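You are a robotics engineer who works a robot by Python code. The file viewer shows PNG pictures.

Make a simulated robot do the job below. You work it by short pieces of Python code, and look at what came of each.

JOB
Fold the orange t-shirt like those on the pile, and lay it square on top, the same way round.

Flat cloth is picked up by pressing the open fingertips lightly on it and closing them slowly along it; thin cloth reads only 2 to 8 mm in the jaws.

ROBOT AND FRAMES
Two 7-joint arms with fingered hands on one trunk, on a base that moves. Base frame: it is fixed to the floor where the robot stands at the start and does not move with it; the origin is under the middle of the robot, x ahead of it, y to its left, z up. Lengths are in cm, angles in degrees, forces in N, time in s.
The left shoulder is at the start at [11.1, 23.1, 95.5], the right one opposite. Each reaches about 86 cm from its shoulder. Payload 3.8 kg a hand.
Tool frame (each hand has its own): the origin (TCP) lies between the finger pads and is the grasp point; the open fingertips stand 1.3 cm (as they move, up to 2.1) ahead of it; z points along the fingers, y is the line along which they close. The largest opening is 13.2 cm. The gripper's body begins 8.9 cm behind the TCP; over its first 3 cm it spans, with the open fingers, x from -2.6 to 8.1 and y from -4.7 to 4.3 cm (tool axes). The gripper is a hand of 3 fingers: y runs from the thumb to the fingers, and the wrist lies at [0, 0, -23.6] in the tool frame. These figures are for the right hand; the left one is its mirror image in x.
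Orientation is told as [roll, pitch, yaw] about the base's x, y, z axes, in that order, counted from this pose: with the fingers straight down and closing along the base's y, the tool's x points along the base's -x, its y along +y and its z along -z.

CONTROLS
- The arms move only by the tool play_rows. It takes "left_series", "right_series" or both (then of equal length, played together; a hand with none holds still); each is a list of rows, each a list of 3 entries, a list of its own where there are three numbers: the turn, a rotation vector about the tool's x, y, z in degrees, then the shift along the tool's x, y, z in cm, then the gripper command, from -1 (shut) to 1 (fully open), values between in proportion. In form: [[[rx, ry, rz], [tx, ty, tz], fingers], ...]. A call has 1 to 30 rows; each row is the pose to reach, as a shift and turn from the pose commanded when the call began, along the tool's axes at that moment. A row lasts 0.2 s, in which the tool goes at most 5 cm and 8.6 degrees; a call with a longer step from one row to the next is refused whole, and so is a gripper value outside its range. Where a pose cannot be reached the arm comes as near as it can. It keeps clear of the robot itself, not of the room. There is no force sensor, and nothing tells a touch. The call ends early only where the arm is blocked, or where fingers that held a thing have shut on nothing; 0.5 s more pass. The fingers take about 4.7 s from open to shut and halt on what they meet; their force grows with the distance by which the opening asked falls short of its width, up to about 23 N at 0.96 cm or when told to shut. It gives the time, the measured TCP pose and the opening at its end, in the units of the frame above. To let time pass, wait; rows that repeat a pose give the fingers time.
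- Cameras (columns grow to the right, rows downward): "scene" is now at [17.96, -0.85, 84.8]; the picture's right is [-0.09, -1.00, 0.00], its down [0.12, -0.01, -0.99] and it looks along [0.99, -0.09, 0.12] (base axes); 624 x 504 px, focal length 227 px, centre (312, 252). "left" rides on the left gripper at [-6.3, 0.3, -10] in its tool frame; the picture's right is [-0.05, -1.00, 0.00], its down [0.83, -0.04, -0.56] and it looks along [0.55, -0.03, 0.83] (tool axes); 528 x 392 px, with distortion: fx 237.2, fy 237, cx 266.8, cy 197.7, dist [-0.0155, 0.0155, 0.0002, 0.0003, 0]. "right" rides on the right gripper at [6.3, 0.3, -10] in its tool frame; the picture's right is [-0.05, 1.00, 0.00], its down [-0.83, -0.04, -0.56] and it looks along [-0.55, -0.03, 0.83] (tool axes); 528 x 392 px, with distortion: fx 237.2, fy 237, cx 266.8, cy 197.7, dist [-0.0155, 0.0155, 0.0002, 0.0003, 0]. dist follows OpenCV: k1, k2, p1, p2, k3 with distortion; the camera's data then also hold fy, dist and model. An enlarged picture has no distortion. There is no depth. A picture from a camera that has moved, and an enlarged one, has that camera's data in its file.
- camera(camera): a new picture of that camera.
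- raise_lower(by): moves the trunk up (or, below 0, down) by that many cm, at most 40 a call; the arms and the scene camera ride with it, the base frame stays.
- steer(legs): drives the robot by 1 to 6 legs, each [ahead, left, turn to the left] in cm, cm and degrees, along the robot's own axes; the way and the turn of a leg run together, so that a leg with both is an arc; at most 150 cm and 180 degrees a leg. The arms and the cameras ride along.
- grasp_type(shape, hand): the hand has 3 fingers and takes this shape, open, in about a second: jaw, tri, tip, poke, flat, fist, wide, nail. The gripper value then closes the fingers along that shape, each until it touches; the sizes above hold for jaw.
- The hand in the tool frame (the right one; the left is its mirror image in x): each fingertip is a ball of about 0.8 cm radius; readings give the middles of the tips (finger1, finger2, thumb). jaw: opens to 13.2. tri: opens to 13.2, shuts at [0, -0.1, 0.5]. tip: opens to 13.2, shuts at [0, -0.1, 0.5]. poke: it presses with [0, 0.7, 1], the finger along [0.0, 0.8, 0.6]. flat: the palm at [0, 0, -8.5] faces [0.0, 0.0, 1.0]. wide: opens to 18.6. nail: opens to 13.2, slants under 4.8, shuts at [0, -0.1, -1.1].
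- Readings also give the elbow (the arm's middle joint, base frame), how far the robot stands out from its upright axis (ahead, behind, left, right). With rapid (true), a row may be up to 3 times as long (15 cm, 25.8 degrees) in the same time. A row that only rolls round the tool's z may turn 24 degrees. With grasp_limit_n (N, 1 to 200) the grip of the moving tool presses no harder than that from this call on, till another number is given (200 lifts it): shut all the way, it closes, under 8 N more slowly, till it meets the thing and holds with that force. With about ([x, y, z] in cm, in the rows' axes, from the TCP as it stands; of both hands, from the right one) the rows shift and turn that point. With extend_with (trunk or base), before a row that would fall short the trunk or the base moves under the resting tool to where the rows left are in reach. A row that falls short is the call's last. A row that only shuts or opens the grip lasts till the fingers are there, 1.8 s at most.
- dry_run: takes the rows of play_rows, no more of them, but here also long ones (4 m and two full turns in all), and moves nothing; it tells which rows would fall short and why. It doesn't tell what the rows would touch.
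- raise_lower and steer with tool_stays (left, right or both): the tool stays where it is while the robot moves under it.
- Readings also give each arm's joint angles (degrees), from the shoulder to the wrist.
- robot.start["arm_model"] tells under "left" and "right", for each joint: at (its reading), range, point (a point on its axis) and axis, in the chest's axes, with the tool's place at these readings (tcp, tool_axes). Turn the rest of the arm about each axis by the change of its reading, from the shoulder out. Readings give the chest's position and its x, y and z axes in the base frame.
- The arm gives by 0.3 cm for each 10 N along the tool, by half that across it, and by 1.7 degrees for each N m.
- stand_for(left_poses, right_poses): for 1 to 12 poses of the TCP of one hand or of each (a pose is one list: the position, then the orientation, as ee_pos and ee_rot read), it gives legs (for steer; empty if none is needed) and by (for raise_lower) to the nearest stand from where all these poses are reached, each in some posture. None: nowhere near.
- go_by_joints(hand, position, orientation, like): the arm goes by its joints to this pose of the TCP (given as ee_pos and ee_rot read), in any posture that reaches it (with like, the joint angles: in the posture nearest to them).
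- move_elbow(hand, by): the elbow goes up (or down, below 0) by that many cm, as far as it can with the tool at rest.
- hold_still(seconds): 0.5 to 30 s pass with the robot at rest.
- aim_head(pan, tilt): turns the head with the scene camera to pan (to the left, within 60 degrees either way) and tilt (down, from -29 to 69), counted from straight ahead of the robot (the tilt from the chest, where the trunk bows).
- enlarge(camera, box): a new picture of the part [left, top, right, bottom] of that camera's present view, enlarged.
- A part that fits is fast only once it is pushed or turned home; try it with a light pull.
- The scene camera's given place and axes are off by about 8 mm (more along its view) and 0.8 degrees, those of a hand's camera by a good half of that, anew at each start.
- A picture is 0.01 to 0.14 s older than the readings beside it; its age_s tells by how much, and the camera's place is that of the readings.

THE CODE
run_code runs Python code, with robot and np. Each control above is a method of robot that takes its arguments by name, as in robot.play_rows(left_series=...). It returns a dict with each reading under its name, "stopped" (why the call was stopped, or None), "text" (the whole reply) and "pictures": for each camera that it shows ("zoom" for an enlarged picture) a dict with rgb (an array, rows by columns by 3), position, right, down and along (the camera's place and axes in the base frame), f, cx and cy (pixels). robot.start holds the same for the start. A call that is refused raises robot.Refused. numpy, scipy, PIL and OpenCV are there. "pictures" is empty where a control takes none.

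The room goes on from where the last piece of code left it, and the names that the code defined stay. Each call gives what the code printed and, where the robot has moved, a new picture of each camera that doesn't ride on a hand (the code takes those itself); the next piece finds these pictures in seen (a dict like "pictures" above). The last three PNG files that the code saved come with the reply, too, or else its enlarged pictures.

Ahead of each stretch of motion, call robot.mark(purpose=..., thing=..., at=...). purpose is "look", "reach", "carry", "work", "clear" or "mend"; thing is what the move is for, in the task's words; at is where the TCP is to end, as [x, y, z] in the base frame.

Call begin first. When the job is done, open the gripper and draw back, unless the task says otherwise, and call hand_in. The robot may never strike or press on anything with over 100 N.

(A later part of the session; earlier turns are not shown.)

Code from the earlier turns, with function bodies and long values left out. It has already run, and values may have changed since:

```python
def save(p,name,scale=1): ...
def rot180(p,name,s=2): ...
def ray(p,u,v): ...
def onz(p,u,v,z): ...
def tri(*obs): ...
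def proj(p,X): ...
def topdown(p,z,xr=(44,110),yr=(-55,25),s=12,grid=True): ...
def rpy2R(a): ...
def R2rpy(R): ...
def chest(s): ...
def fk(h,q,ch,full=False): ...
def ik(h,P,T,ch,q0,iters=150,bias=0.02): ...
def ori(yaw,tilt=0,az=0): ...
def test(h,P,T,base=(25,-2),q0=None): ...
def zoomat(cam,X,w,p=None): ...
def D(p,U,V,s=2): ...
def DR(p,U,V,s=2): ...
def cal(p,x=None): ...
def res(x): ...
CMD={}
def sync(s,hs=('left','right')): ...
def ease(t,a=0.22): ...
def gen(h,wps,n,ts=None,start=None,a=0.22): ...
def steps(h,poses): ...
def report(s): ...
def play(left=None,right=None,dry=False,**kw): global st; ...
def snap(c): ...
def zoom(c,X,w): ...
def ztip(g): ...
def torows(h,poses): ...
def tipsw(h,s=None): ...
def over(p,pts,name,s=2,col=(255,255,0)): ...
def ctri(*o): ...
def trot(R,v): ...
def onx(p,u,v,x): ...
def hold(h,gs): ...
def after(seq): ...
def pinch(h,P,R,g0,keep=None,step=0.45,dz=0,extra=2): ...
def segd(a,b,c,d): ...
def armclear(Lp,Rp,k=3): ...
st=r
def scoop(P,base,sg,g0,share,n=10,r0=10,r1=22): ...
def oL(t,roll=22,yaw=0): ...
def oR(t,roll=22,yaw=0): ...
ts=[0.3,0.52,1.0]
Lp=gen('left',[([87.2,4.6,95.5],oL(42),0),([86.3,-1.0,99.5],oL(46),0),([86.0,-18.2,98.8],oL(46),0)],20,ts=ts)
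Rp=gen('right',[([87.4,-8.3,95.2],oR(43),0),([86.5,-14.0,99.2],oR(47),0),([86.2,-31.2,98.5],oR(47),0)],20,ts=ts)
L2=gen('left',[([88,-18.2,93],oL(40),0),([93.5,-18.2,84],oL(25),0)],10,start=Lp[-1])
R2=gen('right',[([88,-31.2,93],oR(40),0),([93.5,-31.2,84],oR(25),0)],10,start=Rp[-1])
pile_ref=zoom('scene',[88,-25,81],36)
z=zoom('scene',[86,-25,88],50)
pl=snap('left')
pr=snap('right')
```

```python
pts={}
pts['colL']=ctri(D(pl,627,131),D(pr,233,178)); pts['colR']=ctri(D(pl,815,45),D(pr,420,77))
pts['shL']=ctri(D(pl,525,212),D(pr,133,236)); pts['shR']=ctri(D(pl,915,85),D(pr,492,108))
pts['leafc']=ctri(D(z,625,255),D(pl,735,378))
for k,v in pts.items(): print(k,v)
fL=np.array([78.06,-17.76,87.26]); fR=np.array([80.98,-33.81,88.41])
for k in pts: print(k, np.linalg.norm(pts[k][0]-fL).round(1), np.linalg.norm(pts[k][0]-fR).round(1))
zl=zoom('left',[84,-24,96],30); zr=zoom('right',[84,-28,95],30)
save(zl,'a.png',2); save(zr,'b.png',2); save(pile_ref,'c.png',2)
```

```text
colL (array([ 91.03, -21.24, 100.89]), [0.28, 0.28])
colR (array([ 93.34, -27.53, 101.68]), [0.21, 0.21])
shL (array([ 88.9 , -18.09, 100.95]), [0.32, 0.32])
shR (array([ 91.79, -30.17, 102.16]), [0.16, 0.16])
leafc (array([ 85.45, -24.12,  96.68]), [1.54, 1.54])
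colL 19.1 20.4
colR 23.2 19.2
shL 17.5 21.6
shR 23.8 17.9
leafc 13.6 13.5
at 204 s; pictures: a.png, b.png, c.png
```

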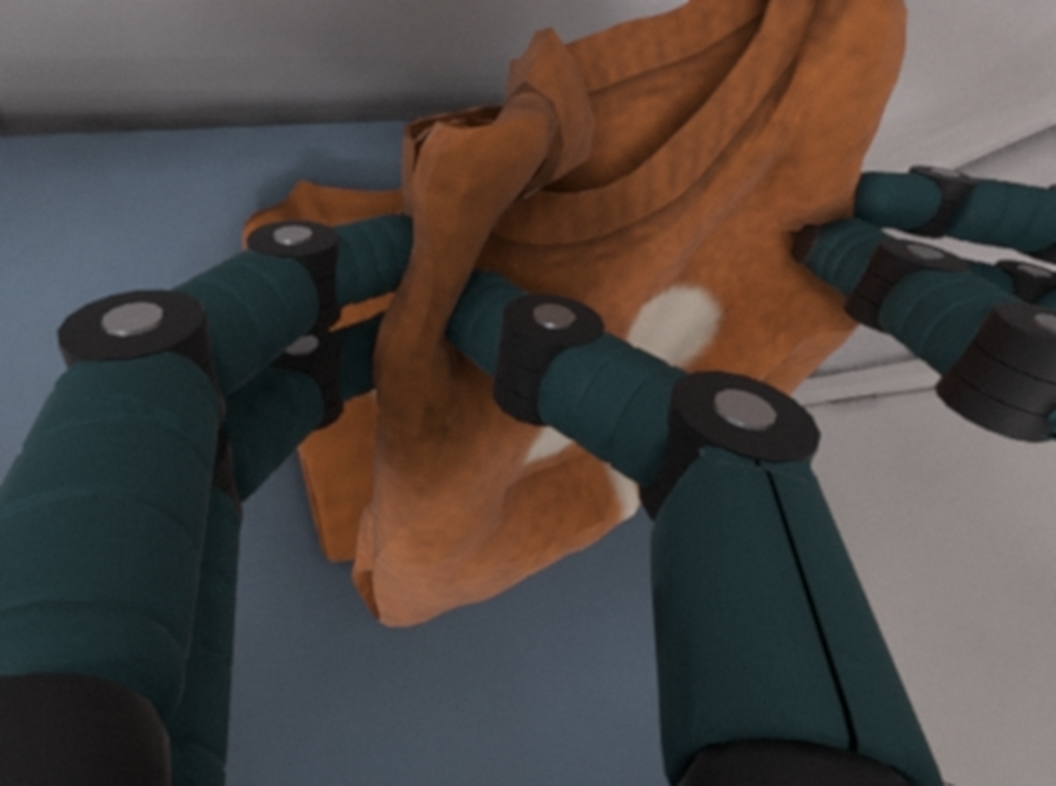

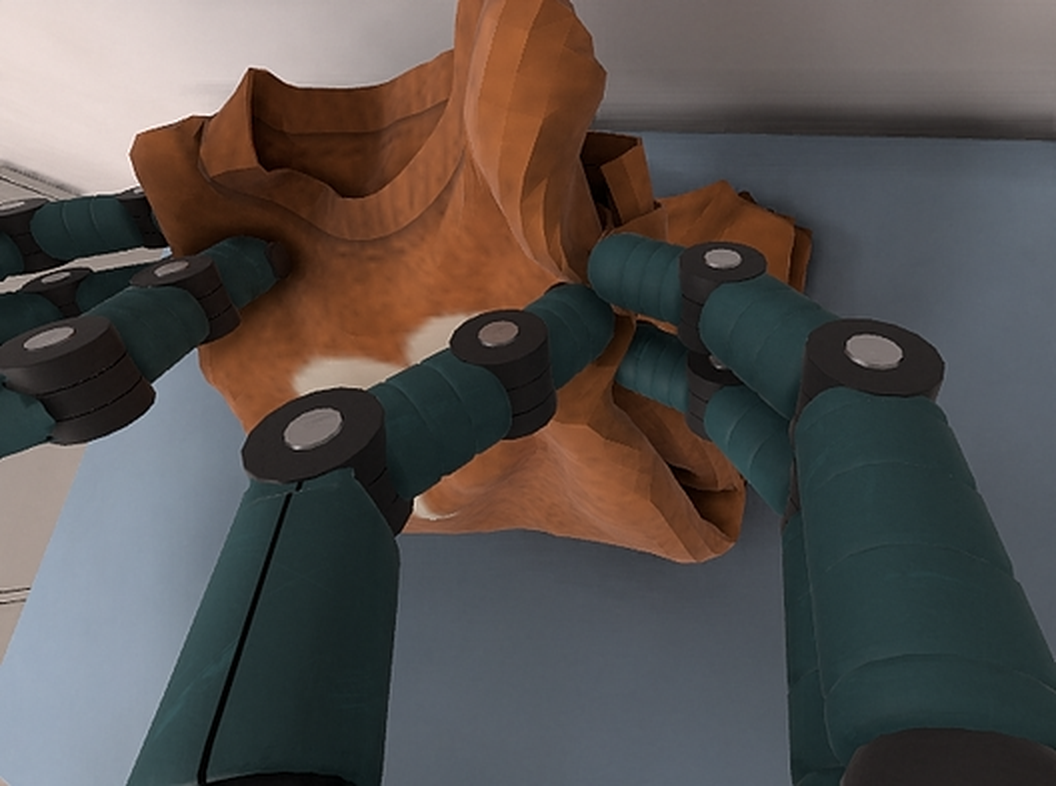

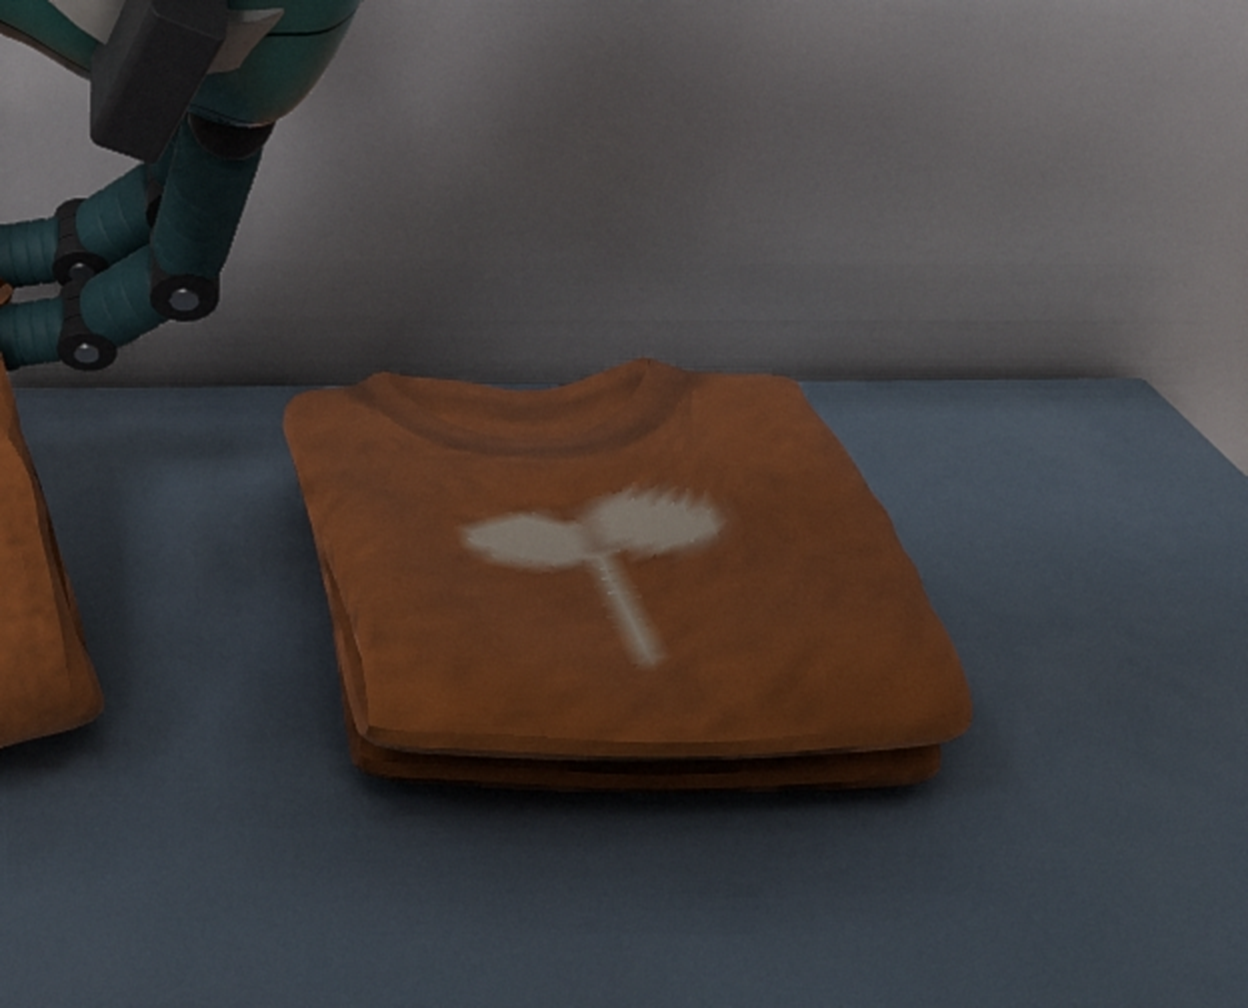

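```python
gL=np.array(st['left_ee_pos']); gR=np.array(st['right_ee_pos'])
Q=np.array([fL,fR,pts['shL'][0],pts['shR'][0],pts['colL'][0],pts['colR'][0],gL,gR])
ax=(Q[2:6].mean(0)-Q[:2].mean(0)); ax[1]=0; ax/=np.linalg.norm(ax)
U=np.c_[(Q-Q[:2].mean(0))@ax,Q[:,1]-Q[:2,1].mean()]
print(U.round(1), ((Q-Q[:2].mean(0))@np.cross(ax,[0,1,0])).round(1))
T=np.array([[79.6,-17.1],[79.7,-32.6],[97,-16.3],[97,-33.3],[99,-20],[99,-29.2]])
def kab(A,B):
    a=A-A.mean(0);b=B-B.mean(0)
    th=np.arctan2((a[:,0]*b[:,1]-a[:,1]*b[:,0]).sum(),(a*b).sum()); R=np.array([[np.cos(th),-np.sin(th)],[np.sin(th),np.cos(th)]])
    return th,R,B.mean(0)-R@A.mean(0)
th,R2d,t2=kab(U[:6],T); print(np.degrees(th)); print((U@R2d.T+t2).round(1))
for nm,(u,v) in dict(nl=(366,735),nr=(970,728),sl=(286,405),sr=(797,381),cl=(383,373),cr=(647,360),bl=(360,770),br=(938,775)).items():
    print(nm,[onz(cal(pile_ref),u/2-.25,v/2-.25,zz).round(1) for zz in (78.5,80,80.5,81)])
```

```text
[[-1.4  8. ]
 [ 1.4 -8. ]
 [16.1  7.7]
 [18.9 -4.4]
 [17.4  4.5]
 [19.5 -1.7]
 [12.6  7.6]
 [12.5 -5.4]] [ 0.7 -0.7  1.5  0.1 -0.2 -1.4  2.2  1.9]
-7.1359354922361256
[[ 79.5 -16.1]
 [ 80.3 -32.4]
 [ 96.8 -18.6]
 [ 98.  -31. ]
 [ 97.7 -21.9]
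 [ 99.  -28.4]
 [ 93.3 -18.3]
 [ 91.6 -31.2]]
nl [array([ 81.6, -17.5,  78.5]), array([ 79.8, -17.2,  80. ]), array([ 79.2, -17.1,  80.5]), array([ 78.6, -17. ,  81. ])]
nr [array([ 81.9, -34.3,  78.5]), array([ 80. , -32.9,  80. ]), array([ 79.4, -32.4,  80.5]), array([ 78.8, -32. ,  81. ])]
sl [array([100.4, -16.5,  78.5]), array([ 97.4, -16.2,  80. ]), array([ 96.4, -16.1,  80.5]), array([ 95.4, -16. ,  81. ])]
sr [array([102.2, -35.7,  78.5]), array([ 99.1, -34.2,  80. ]), array([ 98. , -33.7,  80.5]), array([ 97. , -33.2,  81. ])]
cl [array([102.9, -20.3,  78.5]), array([ 99.7, -19.8,  80. ]), array([ 98.7, -19.6,  80.5]), array([ 97.6, -19.4,  81. ])]
cr [array([103.9, -30.5,  78.5]), array([100.7, -29.3,  80. ]), array([ 99.6, -28.9,  80.5]), array([ 98.5, -28.6,  81. ])]
bl [array([ 80.2, -17.2,  78.5]), array([ 78.4, -16.9,  80. ]), array([ 77.9, -16.8,  80.5]), array([ 77.3, -16.7,  81. ])]
br [array([ 79.9, -32.7,  78.5]), array([ 78.2, -31.4,  80. ]), array([ 77.6, -30.9,  80.5]), array([ 77. , -30.5,  81. ])]
at 204 s; pictures: none, as the robot has not moved
```

```python
Lp=gen('left',[([91.0,-18.5,90.2],oL(25,22,-7),0)],12)
Rp=gen('right',[([89.3,-31.5,89.6],oR(24,22,-7),0)],12)
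r=play(Lp,Rp,dry=True); armclear(Lp,Rp,4)
if 'every row is in reach' in r['text']:
    robot.mark(purpose='carry',thing='orange t-shirt',at=[91.0,-18.5,90.2])
    r=play(Lp,Rp)
    z=zoom('scene',[87,-25,83],40)
    pl=snap('left'); pr=snap('right')
    save(z,'a.png',2)
    save(pl,'b.png',2); save(pr,'c.png',2)
```

```text
{'left': (np.float64(1.06), np.float64(2.36)), 'right': (np.float64(1.01), np.float64(2.57))}
every row is in reach
left fingertips at the last pose, as now bent (base frame): [[92.5, -18.0, 90.1], [90.3, -17.6, 89.0], [90.9, -19.3, 90.3]]
right fingertips at the last pose, as now bent (base frame): [[90.5, -32.1, 89.7], [88.4, -32.0, 88.6], [89.3, -31.0, 89.7]]
0 19.0 0.0 0.0 [ 66.  20. 108.] [ 70.  -9. 114.] [ 53. -64. 118.] [ 70. -40. 113.]
4 19.0 0.0 0.0 [ 67.  20. 110.] [ 75.  -9. 113.] [ 55. -62. 117.] [ 74. -40. 112.]
8 19.1 0.0 0.0 [ 67.  18. 112.] [ 80.  -9. 111.] [ 57. -61. 116.] [ 78. -39. 110.]
11 19.1 0.0 0.0 [ 68.  17. 112.] [ 83.  -9. 110.] [ 58. -60. 115.] [ 79. -39. 110.]
t 206.9 stopped None
left [90.98, -18.52, 90.23] cmd [ 91.  -18.5  90.2] rot [-21.8, -25.2, -7.0] gap 0.93 q [71.4, 23.4, -50.0, 79.5, -124.0, 69.1, -41.5] elb [65.8, 15.49, 105.6] tips [[-1.24, 0.85, 0.42], [1.21, 0.99, 0.4], [0.02, -0.77, 0.19]]
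right [89.28, -31.45, 89.63] cmd [ 89.3 -31.5  89.6] rot [-22.0, 24.1, 172.8] gap 0.66 q [73.1, 67.4, -71.7, 101.3, -104.7, 46.8, -33.0] elb [58.41, -59.51, 116.11] tips [[1.23, 0.62, 0.27], [-1.16, 0.93, 0.4], [0.07, -0.47, 0.12]]
at 207 s; pictures: scene, a.png, b.png, c.png
```

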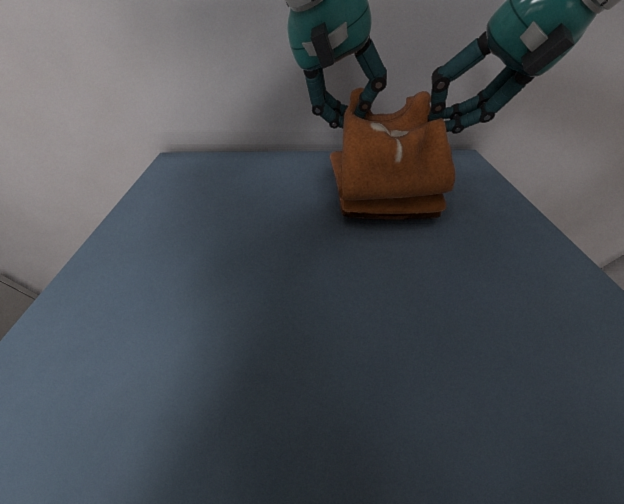

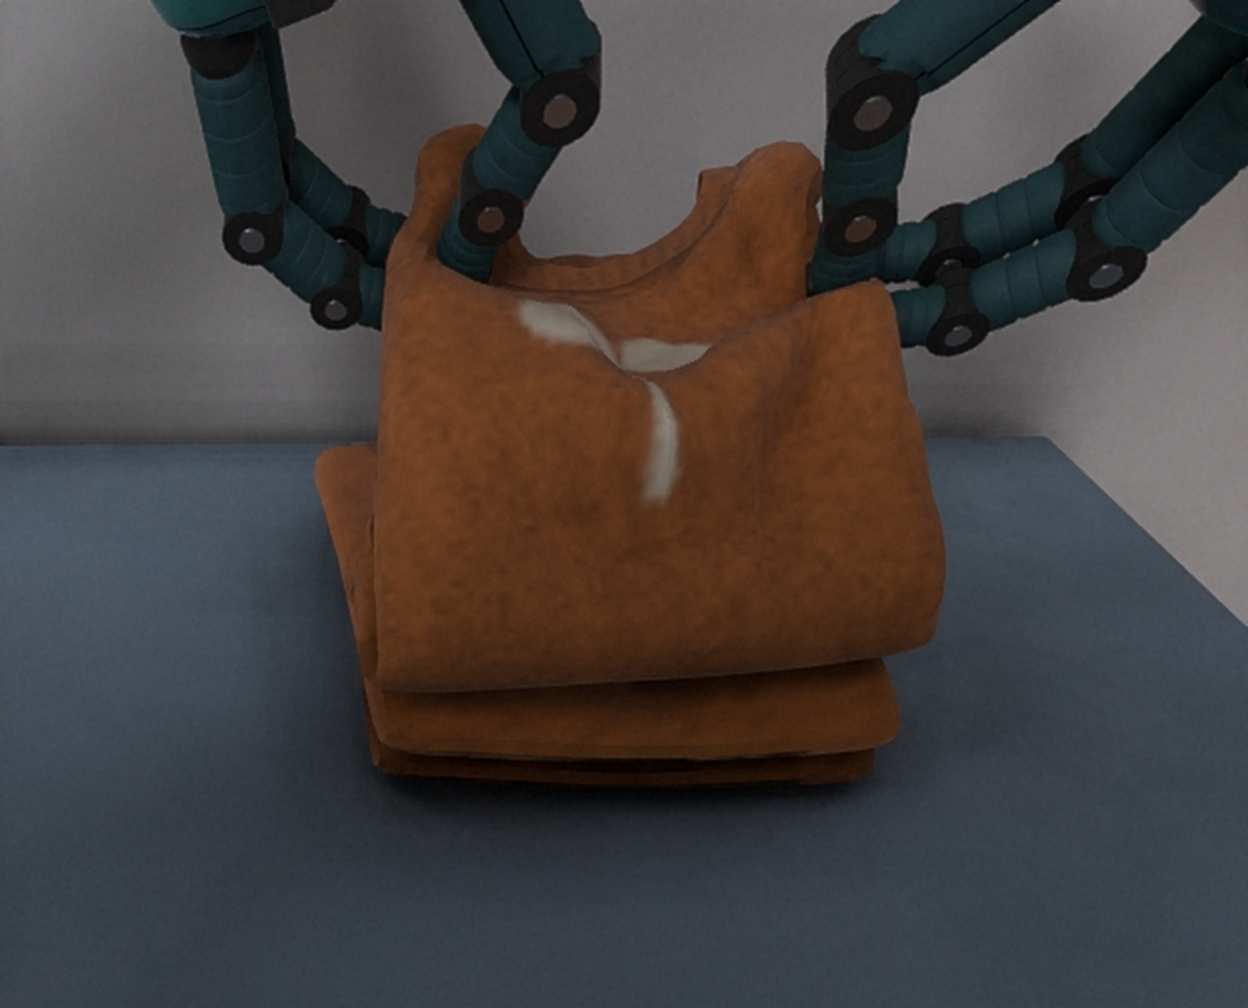

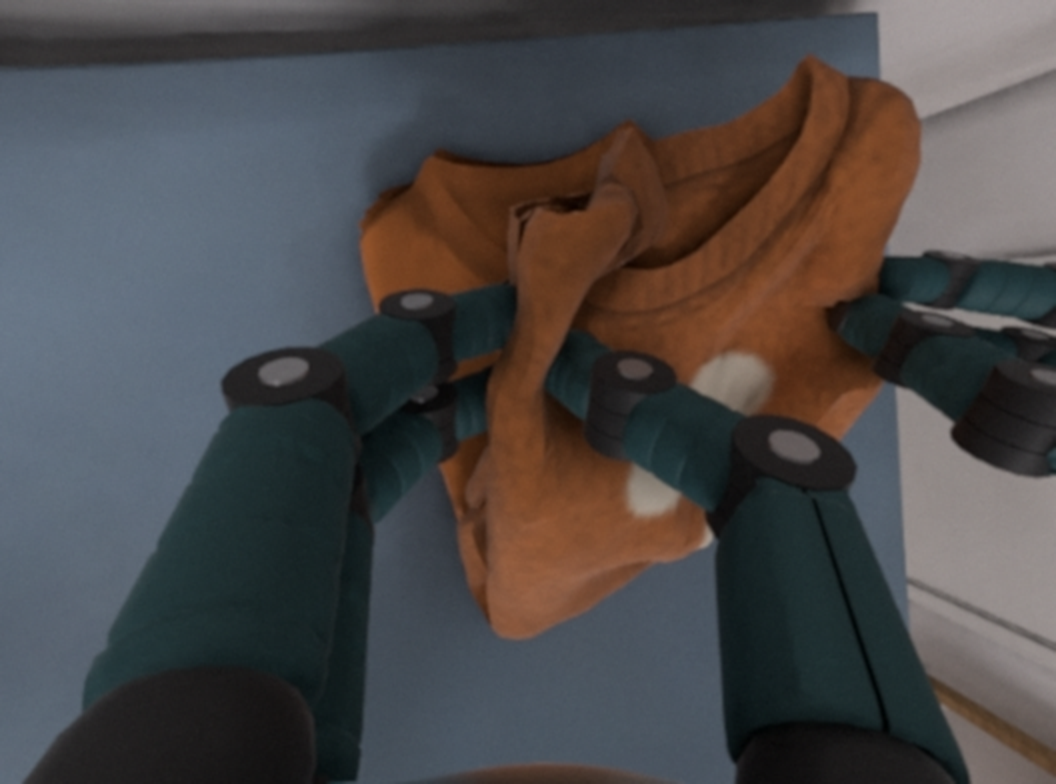

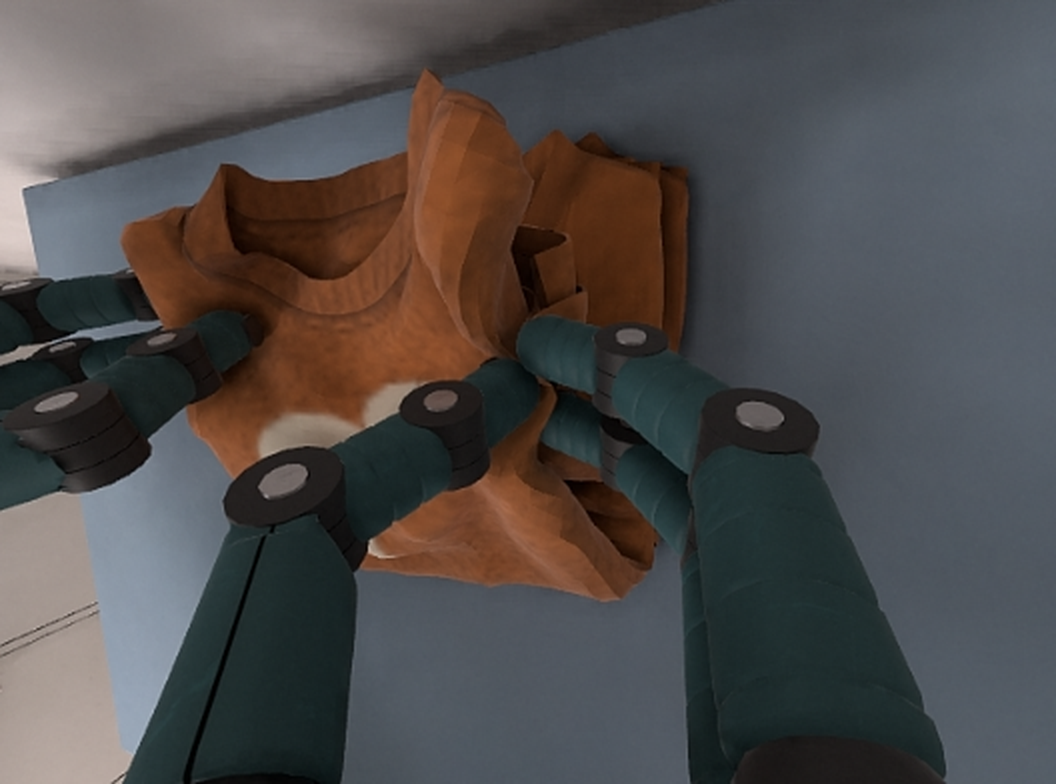

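```python
print('fold L',ctri(D(z,382,682),D(pl,505,632)))
print('fold R low',ctri(D(z,932,640),D(pr,650,570)))
print('fold R up',ctri(D(z,944,555),D(pr,615,598)))
for nm,(u,v) in dict(fl=(382,686),fr=(932,640),fm=(650,680),pnl=(383,742),pnr=(898,738)).items():
    print(nm,[onz(cal(z),u/2-.25,v/2-.25,zz).round(1) for zz in (80,80.5,81,81.5,82,82.5)])
for nm,(u,v) in dict(sr=(660,168),sr2=(688,170),cr=(557,131),cr2=(595,134)).items():
    print(nm,[onz(cal(pr),u/2-.25,v/2-.25,zz).round(1) for zz in (79,80,80.5,81)])
for nm,(u,v) in dict(sl=(362,228),cl=(432,155)).items():
    print(nm,[onz(cal(pl),u/2-.25,v/2-.25,zz).round(1) for zz in (79,80,80.5,81)])
```

```text
fold L (array([ 79.  , -16.97,  82.7 ]), [0.23, 0.23])
fold R low (array([ 81.39, -33.7 ,  82.32]), [0.3, 0.3])
fold R up (array([ 81.53, -32.8 ,  85.01]), [0.29, 0.29])
fl [array([ 82.4, -17.4,  80. ]), array([ 81.8, -17.2,  80.5]), array([ 81.1, -17.1,  81. ]), array([ 80.4, -17. ,  81.5]), array([ 79.7, -16.9,  82. ]), array([ 79.1, -16.8,  82.5])]
fr [array([ 84.8, -35.9,  80. ]), array([ 84.1, -35.3,  80.5]), array([ 83.4, -34.8,  81. ]), array([ 82.7, -34.3,  81.5]), array([ 81.9, -33.7,  82. ]), array([ 81.2, -33.2,  82.5])]
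fm [array([ 82.7, -26. ,  80. ]), array([ 82. , -25.6,  80.5]), array([ 81.3, -25.3,  81. ]), array([ 80.7, -25. ,  81.5]), array([ 80. , -24.7,  82. ]), array([ 79.3, -24.4,  82.5])]
pnl [array([ 79.7, -17.1,  80. ]), array([ 79.1, -17. ,  80.5]), array([ 78.4, -16.9,  81. ]), array([ 77.8, -16.8,  81.5]), array([ 77.2, -16.7,  82. ]), array([ 76.6, -16.6,  82.5])]
pnr [array([ 79.8, -32.8,  80. ]), array([ 79.2, -32.3,  80.5]), array([ 78.5, -31.8,  81. ]), array([ 77.9, -31.4,  81.5]), array([ 77.3, -30.9,  82. ]), array([ 76.7, -30.4,  82.5])]
sr [array([ 97.6, -33.5,  79. ]), array([ 97.3, -33.6,  80. ]), array([ 97.2, -33.7,  80.5]), array([ 97. , -33.7,  81. ])]
sr2 [array([ 97.4, -34.6,  79. ]), array([ 97.1, -34.7,  80. ]), array([ 97. , -34.7,  80.5]), array([ 96.8, -34.7,  81. ])]
cr [array([ 99.7, -28.9,  79. ]), array([ 99.3, -29.3,  80. ]), array([ 99.1, -29.4,  80.5]), array([ 98.9, -29.6,  81. ])]
cr2 [array([ 99.3, -30.7,  79. ]), array([ 99. , -30.9,  80. ]), array([ 98.8, -31. ,  80.5]), array([ 98.6, -31.2,  81. ])]
sl [array([ 97.1, -16.5,  79. ]), array([ 96.9, -16.4,  80. ]), array([ 96.8, -16.4,  80.5]), array([ 96.7, -16.3,  81. ])]
cl [array([ 99.6, -20.2,  79. ]), array([ 99.3, -20. ,  80. ]), array([ 99.1, -19.8,  80.5]), array([ 99. , -19.7,  81. ])]
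at 207 s; pictures: none, as the robot has not moved
```

```python
ts=[0.62,1]
Lp=gen('left',[([92.9,-18.45,86.3],oL(13,22,-8),0),([93.6,-18.35,83.8],oL(10,22,-8),0)],12,ts=ts)
Rp=gen('right',[([90.3,-31.3,85.8],oR(7,22,-8),0),([91.2,-31.4,83.5],oR(6,22,-8),0)],12,ts=ts)
r=play(Lp,Rp,dry=True); armclear(Lp,Rp,4)
if 'every row is in reach' in r['text']:
    robot.mark(purpose='carry',thing='orange t-shirt',at=[93.6,-18.35,83.8])
    r=play(Lp,Rp)
    z=zoom('scene',[87,-25,83],40)
    pl=snap('left'); pr=snap('right')
    save(z,'a.png',2)
    save(pl,'b.png',2); save(pr,'c.png',2)
```

```text
{'left': (np.float64(0.75), np.float64(2.32)), 'right': (np.float64(0.69), np.float64(3.46))}
every row is in reach
left fingertips at the last pose, as now bent (base frame): [[95.0, -17.8, 83.3], [92.7, -17.4, 82.9], [93.5, -19.1, 83.9]]
right fingertips at the last pose, as now bent (base frame): [[92.4, -32.0, 83.1], [90.0, -31.9, 82.7], [91.3, -30.9, 83.6]]
0 19.1 0.0 0.0 [ 66.  16. 107.] [ 83.  -9. 110.] [ 59. -59. 116.] [ 80. -39. 110.]
4 19.1 0.0 0.0 [ 67.  13. 109.] [ 87.  -9. 109.] [ 61. -57. 115.] [ 84. -40. 109.]
8 19.2 0.0 0.0 [ 67.  10. 110.] [ 90.  -9. 106.] [ 62. -55. 114.] [ 87. -40. 106.]
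11 19.3 0.0 0.0 [ 67.   9. 110.] [ 91.  -9. 105.] [ 63. -54. 113.] [ 88. -40. 105.]
t 212.4 stopped None
left [93.54, -18.32, 83.83] cmd [ 93.6  -18.35  83.8 ] rot [-22.3, -10.3, -8.0] gap 0.93 q [77.7, 11.8, -48.4, 43.2, -109.1, 69.6, -63.0] elb [66.5, 8.2, 107.3] tips [[-1.24, 0.85, 0.42], [1.21, 0.99, 0.4], [0.02, -0.77, 0.19]]
right [91.22, -31.38, 83.54] cmd [ 91.2 -31.4  83.5] rot [-22.2, 6.1, 172.1] gap 0.66 q [73.2, 53.8, -71.0, 73.9, -82.5, 58.0, -53.6] elb [62.41, -54.2, 112.28] tips [[1.23, 0.62, 0.27], [-1.22, 0.76, 0.44], [0.07, -0.47, 0.12]]
at 213 s; pictures: scene, a.png, b.png, c.png
```

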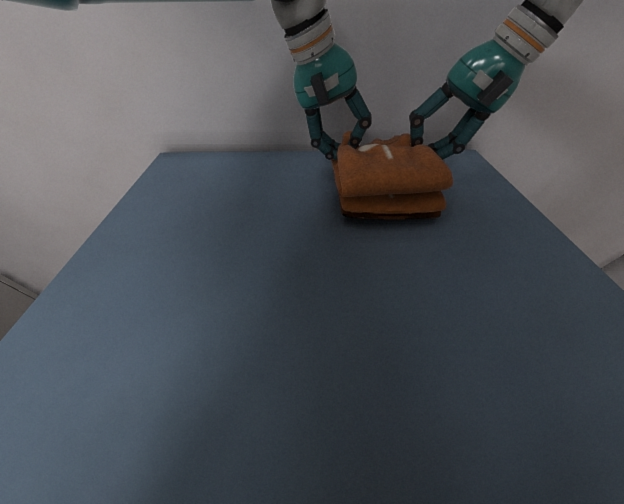

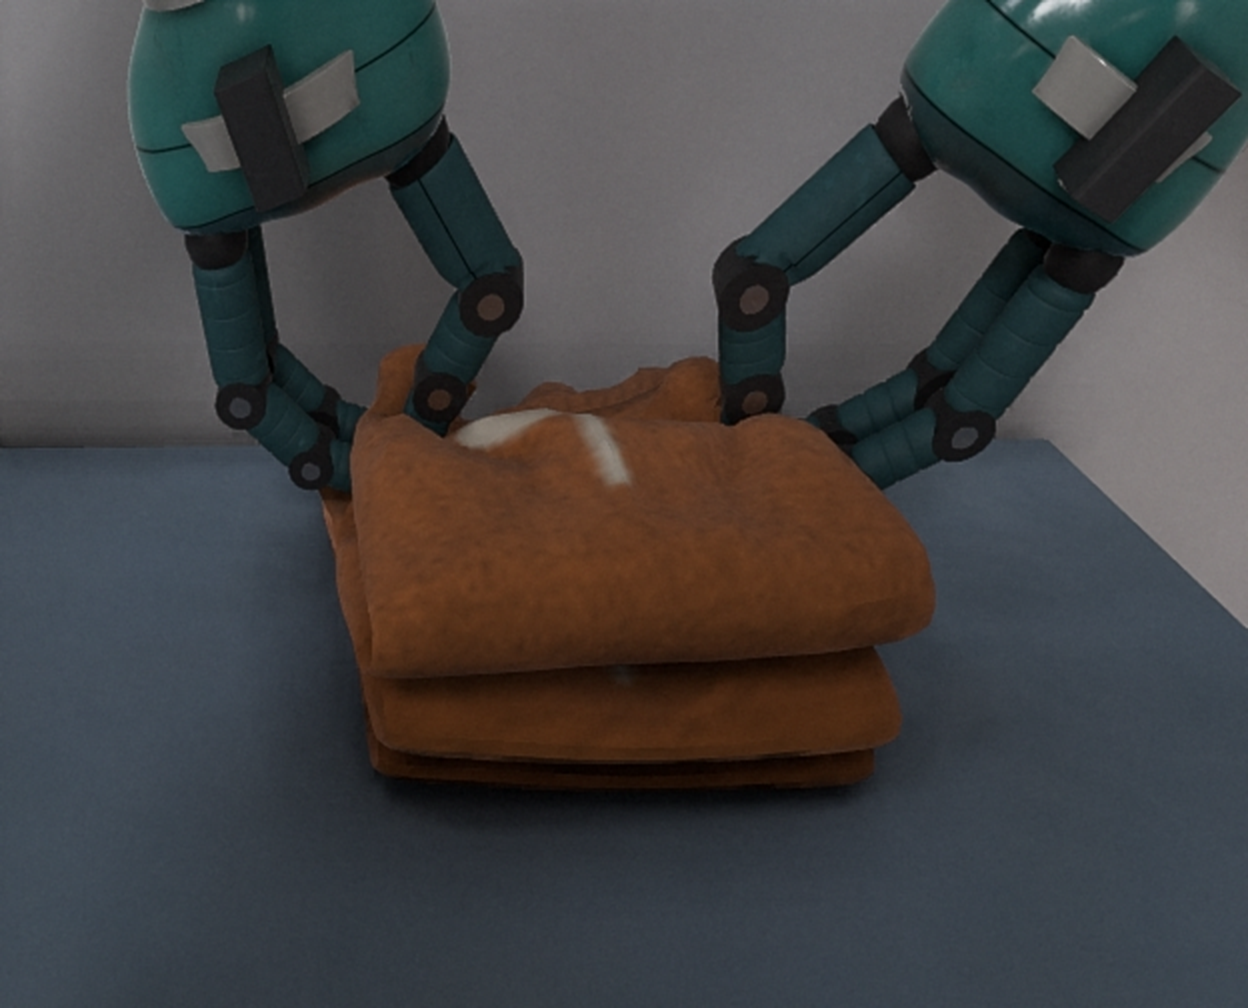

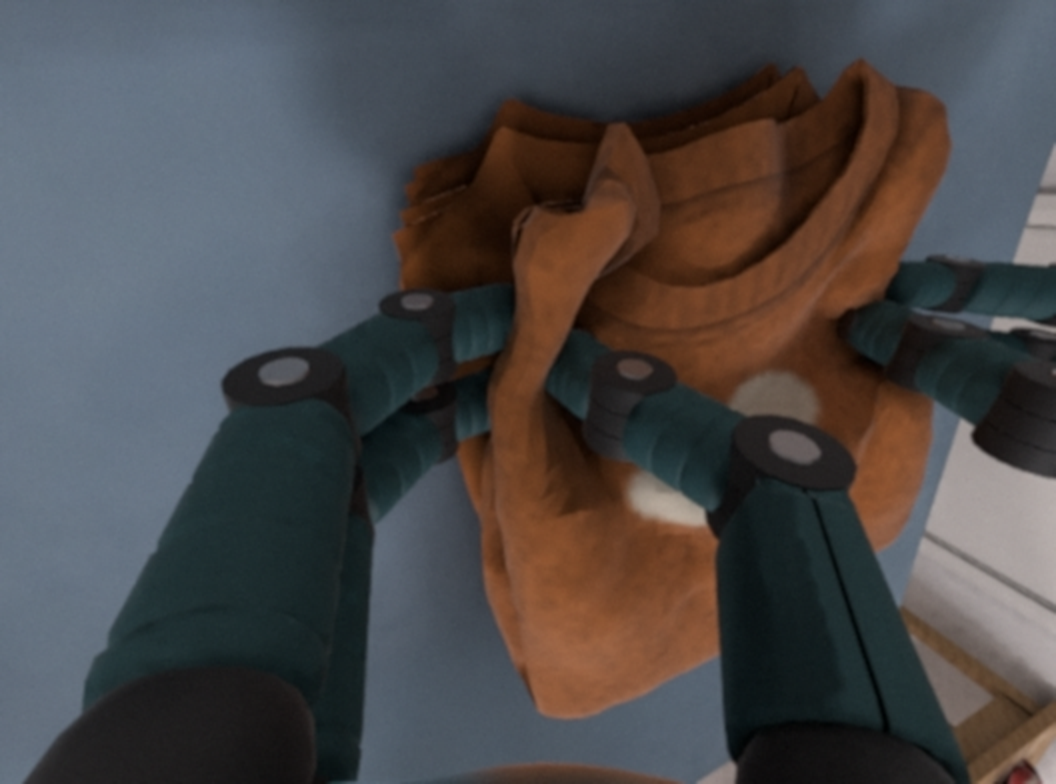

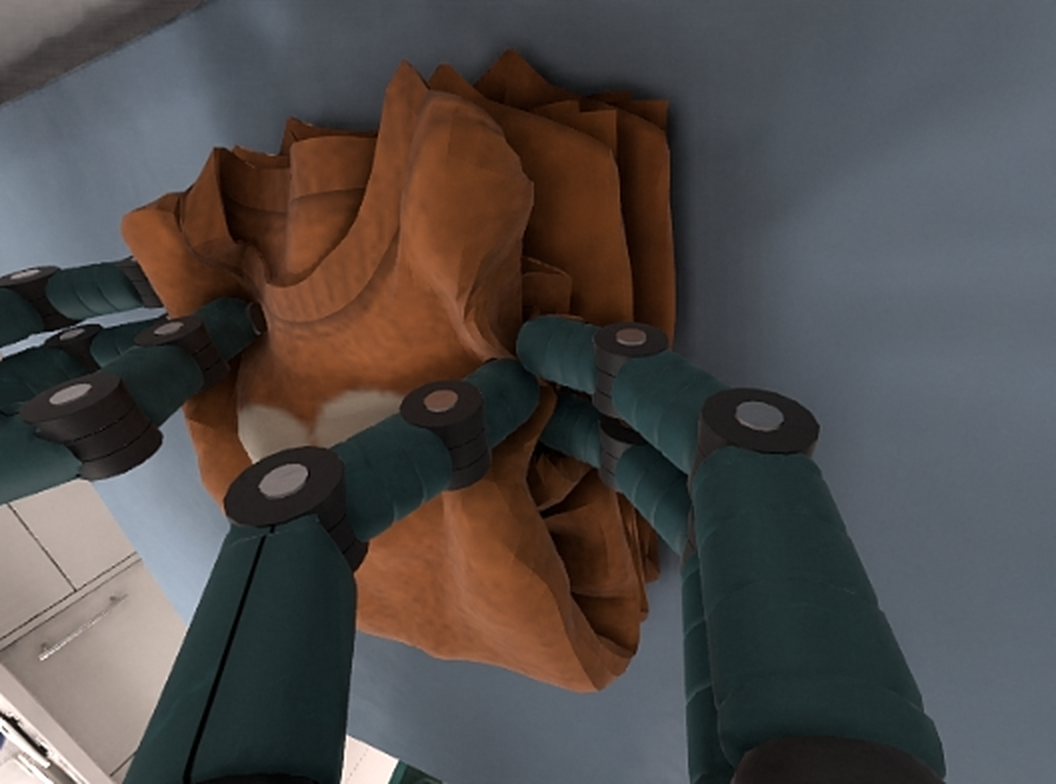

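```python
print('fold L',ctri(D(z,375,668),D(pl,548,712)))
print('fold R low',ctri(D(z,930,625),D(pr,636,650)))
print('fold R up',ctri(D(z,930,560),D(pr,598,690)))
print('colL',ctri(D(pl,618,124),D(pr,220,149))); print('colR',ctri(D(pl,862,60),D(pr,405,62)))
print('shL',ctri(D(pl,525,212),D(pr,125,218))); print('shR',ctri(D(pl,938,100),D(pr,490,115)))
print('pile colR top',ctri(D(pl,800,68),D(pr,445,66)))
print('pile colR bot',ctri(D(pl,770,66),D(pr,512,51)))
zl=zoom('left',[88,-22,83],26); zr=zoom('right',[87,-31,83],24)
save(zl,'a.png',2); save(zr,'b.png',2)
```

```text
fold L (array([ 79.22, -16.78,  83.12]), [0.23, 0.23])
fold R low (array([ 81.68, -33.48,  82.8 ]), [0.26, 0.26])
fold R up (array([ 82.03, -32.71,  84.7 ]), [0.25, 0.25])
colL (array([ 98.45, -22.09,  82.27]), [0.32, 0.32])
colR (array([ 99.08, -29.39,  82.88]), [0.27, 0.27])
shL (array([ 97.02, -18.83,  83.68]), [0.34, 0.34])
shR (array([ 97.74, -31.62,  83.66]), [0.33, 0.33])
pile colR top (array([ 99.24, -29.29,  81.  ]), [0.28, 0.28])
pile colR bot (array([ 99.62, -30.26,  78.91]), [0.25, 0.25])
at 215 s; pictures: a.png, b.png
```

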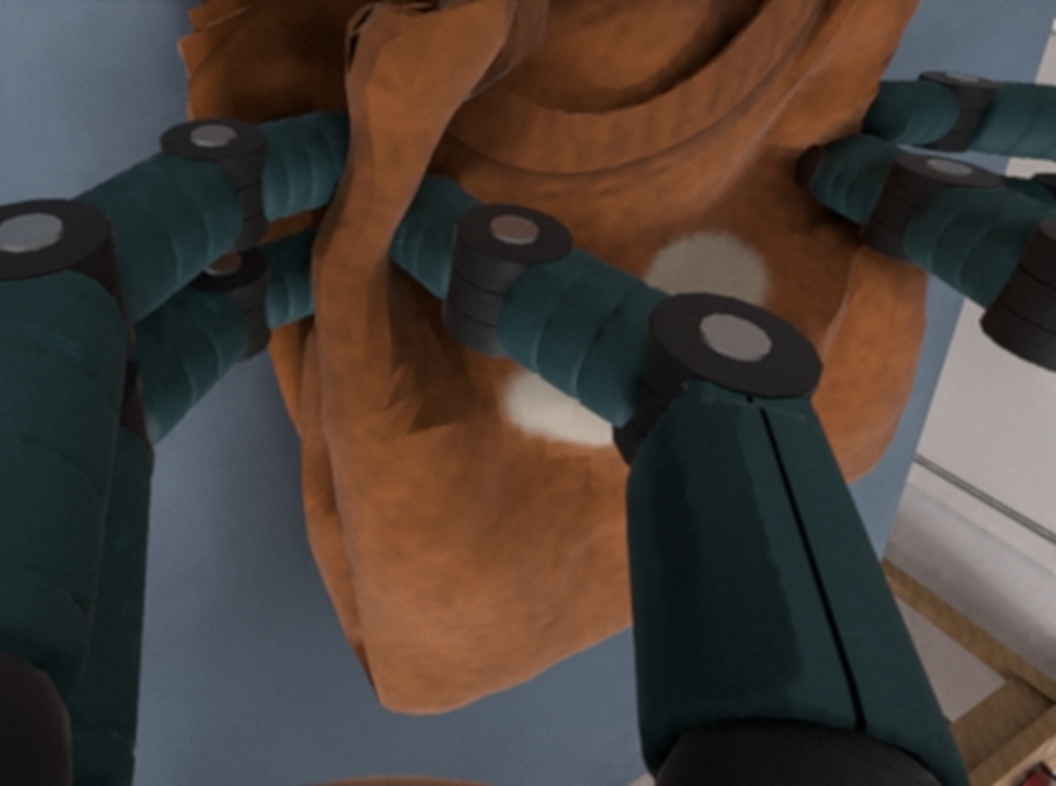

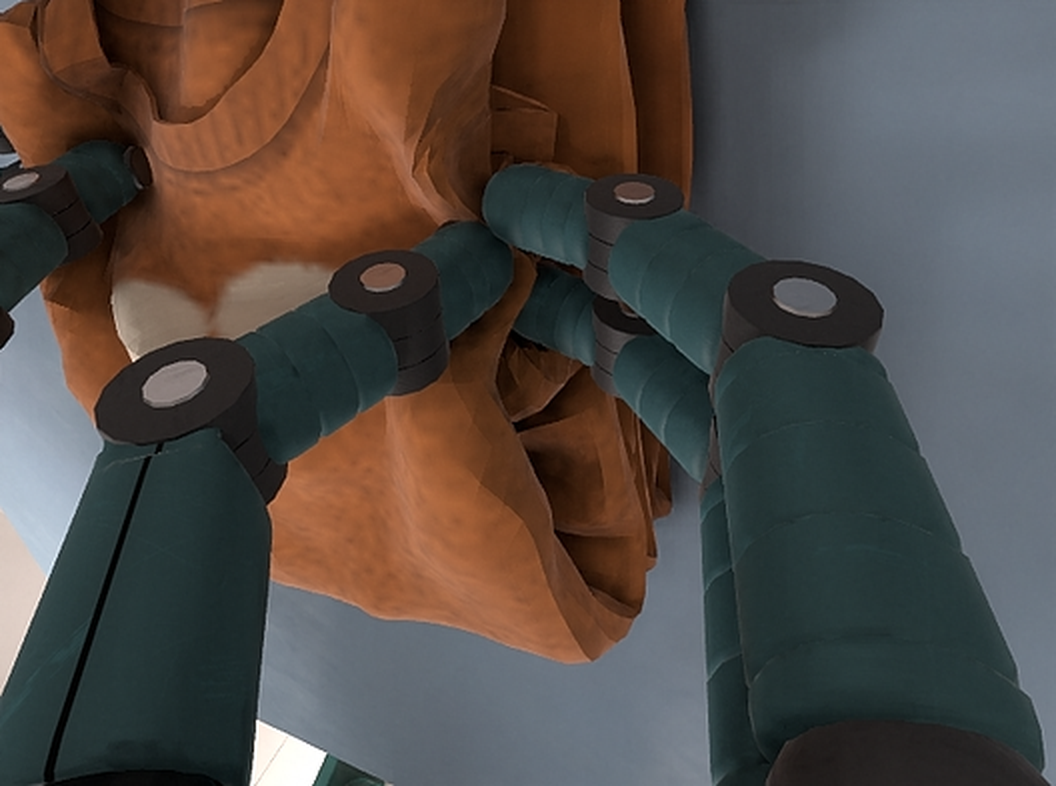

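```python
print([round(ztip(g),2) for g in (0,0.8,2,3,4,6)])
def release(h,g1=3.4,n=8,out=0.5):
    P,R=CMD[h]; g0=0.8; y=R[:,1].copy(); y[2]=0; y/=np.linalg.norm(y)
    th0=P+R@np.array([0,-(g0/2+0.5),ztip(g0)])
    ps=[]
    for i in range(1,n+1):
        f=i/n; g=g0+(g1-g0)*f
        th=th0+y*out*f+[0,0,0.15*f]
        ps.append((th-R@np.array([0,-(g/2+0.5+0.3*f),ztip(g)]),R,g))
    return ps
Lp=release('left'); Rp=release('right')
print(Lp[-1][0],Rp[-1][0])
r=play(Lp,Rp,dry=True)
if 'every row is in reach' in r['text']:
    robot.mark(purpose='clear',thing='orange t-shirt',at=Lp[-1][0].round(1).tolist())
    r=play(Lp,Rp)
    print(tipsw('left').round(1),tipsw('right').round(1))
    z=zoom('scene',[87,-25,83],40)
    pl=snap('left'); pr=snap('right')
    save(z,'a.png',2)
    save(pl,'b.png',2); save(pr,'c.png',2)
```

```text
[0.5, 0.68, 0.91, 1.06, 1.18, 1.29]
[ 93.96748461 -16.23732749  83.75214092] [ 90.94329632 -33.52903016  83.45018924]
{'left': (np.float64(0.27), np.float64(0.0)), 'right': (np.float64(0.27), np.float64(0.0))}
every row is in reach
left fingertips at the last pose, as now bent (base frame): [[95.4, -15.7, 83.3], [93.1, -15.3, 82.8], [93.9, -17.0, 83.9]]
right fingertips at the last pose, as now bent (base frame): [[92.1, -34.1, 83.1], [89.8, -34.0, 82.7], [91.0, -33.0, 83.6]]
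t 219.6 stopped None
left [93.95, -16.22, 83.79] cmd [ 93.97 -16.24  83.75] rot [-22.0, -10.0, -8.0] gap 3.42 q [77.0, 14.1, -48.2, 44.4, -108.3, 70.5, -64.1] elb [66.6, 9.59, 107.19] tips [[-1.22, 2.53, 0.44], [1.23, 2.5, 0.5], [0.05, -2.68, 0.35]]
right [90.96, -33.55, 83.44] cmd [ 90.94 -33.53  83.45] rot [-22.2, 6.1, 172.1] gap 3.39 q [71.9, 56.0, -70.2, 73.9, -81.3, 58.3, -56.3] elb [61.59, -55.3, 112.4] tips [[1.21, 2.56, 0.54], [-1.26, 2.49, 0.46], [0.06, -2.6, 0.34]]
[[ 95.7 -14.3  82.7]
 [ 93.3 -14.   82.2]
 [ 93.4 -18.8  84.5]] [[ 92.  -35.9  82.1]
 [ 89.6 -35.5  81.9]
 [ 91.3 -31.   84.1]]
at 220 s; pictures: scene, a.png, b.png, c.png
```

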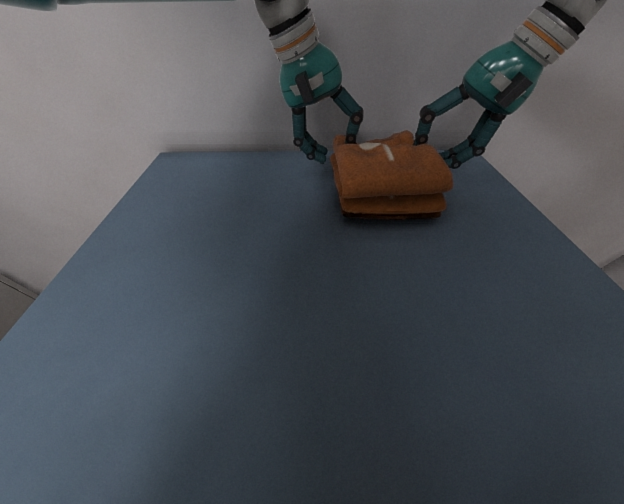

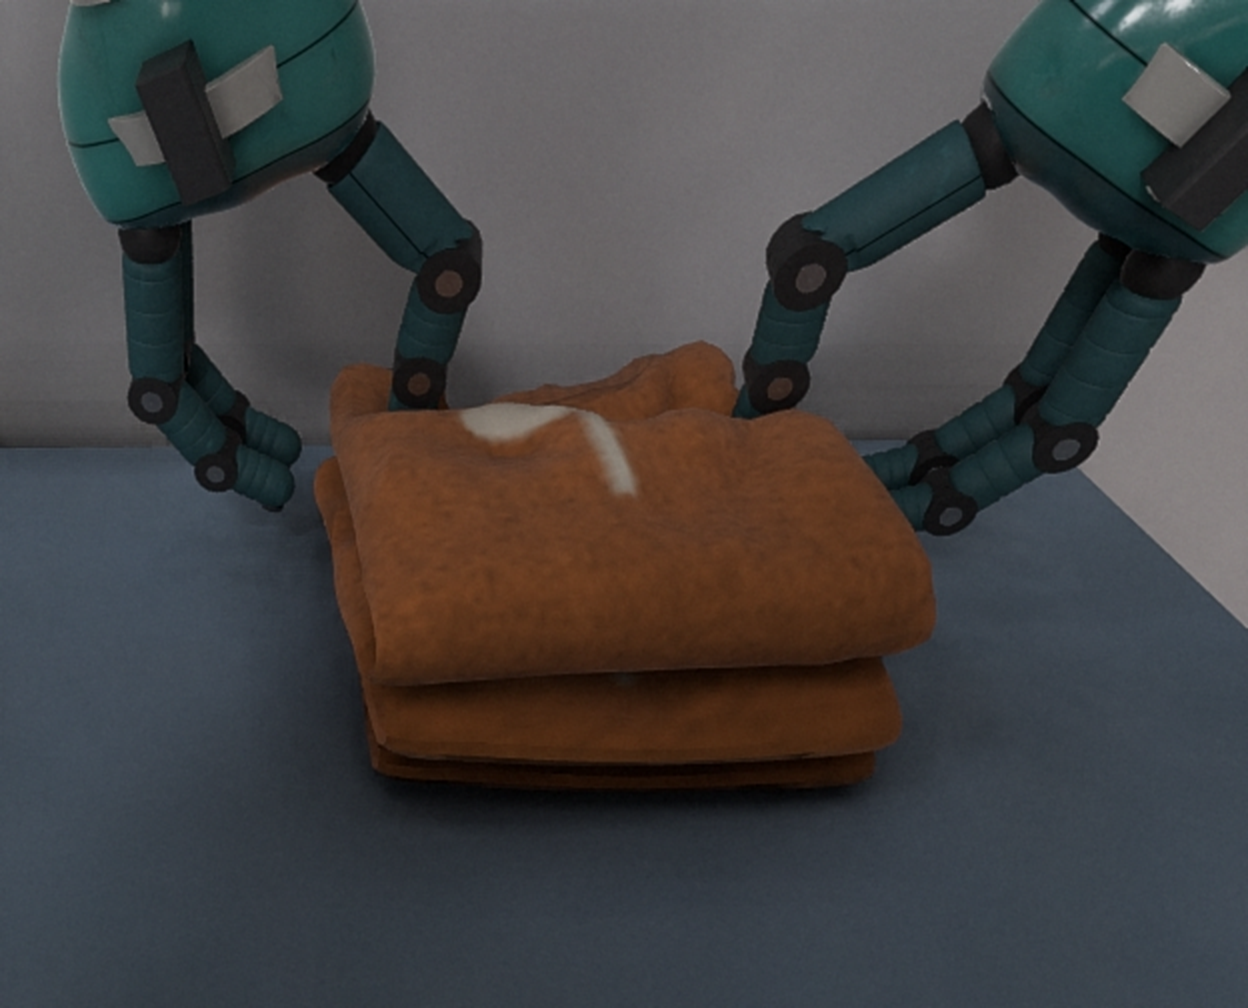

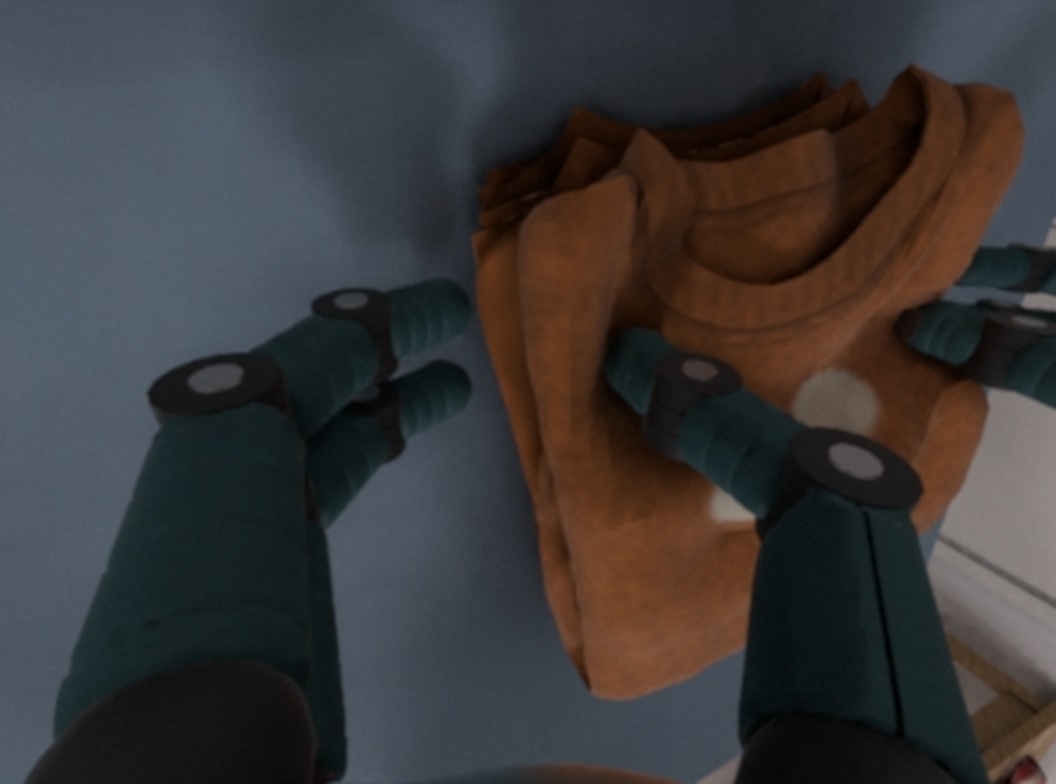

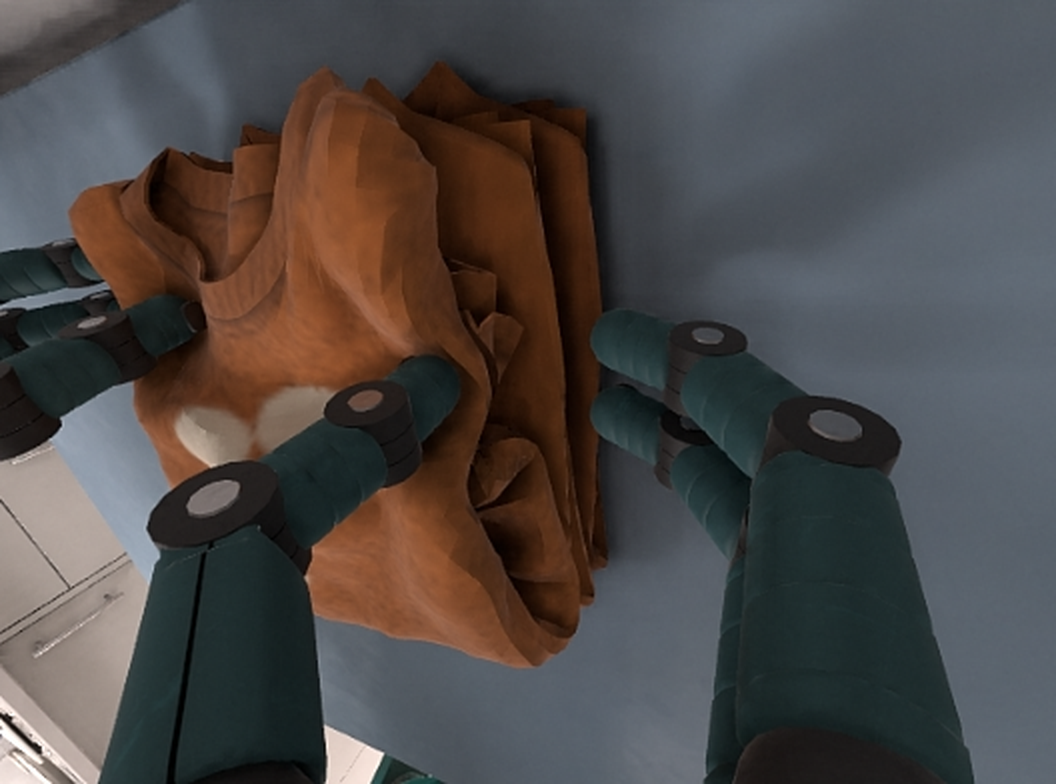

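```python
Lp=gen('left',[([93.8,-15.9,87],None,3.6),([91,-12.5,93],oL(22,22,-4),3.6)],8)
Rp=gen('right',[([90.9,-33.8,86.7],None,3.6),([90,-36.5,93],oR(22,22,-4),3.6)],8)
r=play(Lp,Rp,dry=True)
if 'every row is in reach' in r['text']:
    robot.mark(purpose='clear',thing='orange t-shirt',at=[91,-12.5,93])
    r=play(Lp,Rp)
    z=zoom('scene',[87,-25,82],36)
    pl=zoom('left',[89,-25,82],32); pr=zoom('right',[89,-25,82],32)
    save(z,'a.png',2)
    save(pl,'b.png',2); save(pr,'c.png',2)
```

```text
{'left': (np.float64(1.81), np.float64(3.56)), 'right': (np.float64(1.7), np.float64(4.53))}
every row is in reach
left fingertips at the last pose, as now bent (base frame): [[92.8, -10.5, 92.2], [90.6, -10.3, 91.3], [90.6, -15.0, 93.6]]
right fingertips at the last pose, as now bent (base frame): [[91.5, -38.7, 92.2], [89.3, -38.6, 91.3], [90.0, -33.9, 93.6]]
t 221.5 stopped None
left [91.02, -12.48, 93.02] cmd [ 91.  -12.5  93. ] rot [-22.0, -22.0, -3.7] gap 3.57 q [70.4, 31.1, -46.0, 85.0, -118.4, 74.6, -40.9] elb [65.42, 19.9, 106.8] tips [[-1.17, 2.61, 0.56], [1.19, 2.58, 0.49], [0.01, -2.78, 0.42]]
right [89.96, -36.53, 93.06] cmd [ 90.  -36.5  93. ] rot [-22.2, 22.2, 176.0] gap 3.54 q [73.6, 72.8, -68.1, 96.0, -88.3, 50.1, -52.0] elb [56.5, -61.21, 118.02] tips [[1.23, 2.56, 0.59], [-1.22, 2.61, 0.52], [0.04, -2.68, 0.43]]
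at 222 s; pictures: scene, a.png, b.png, c.png
```

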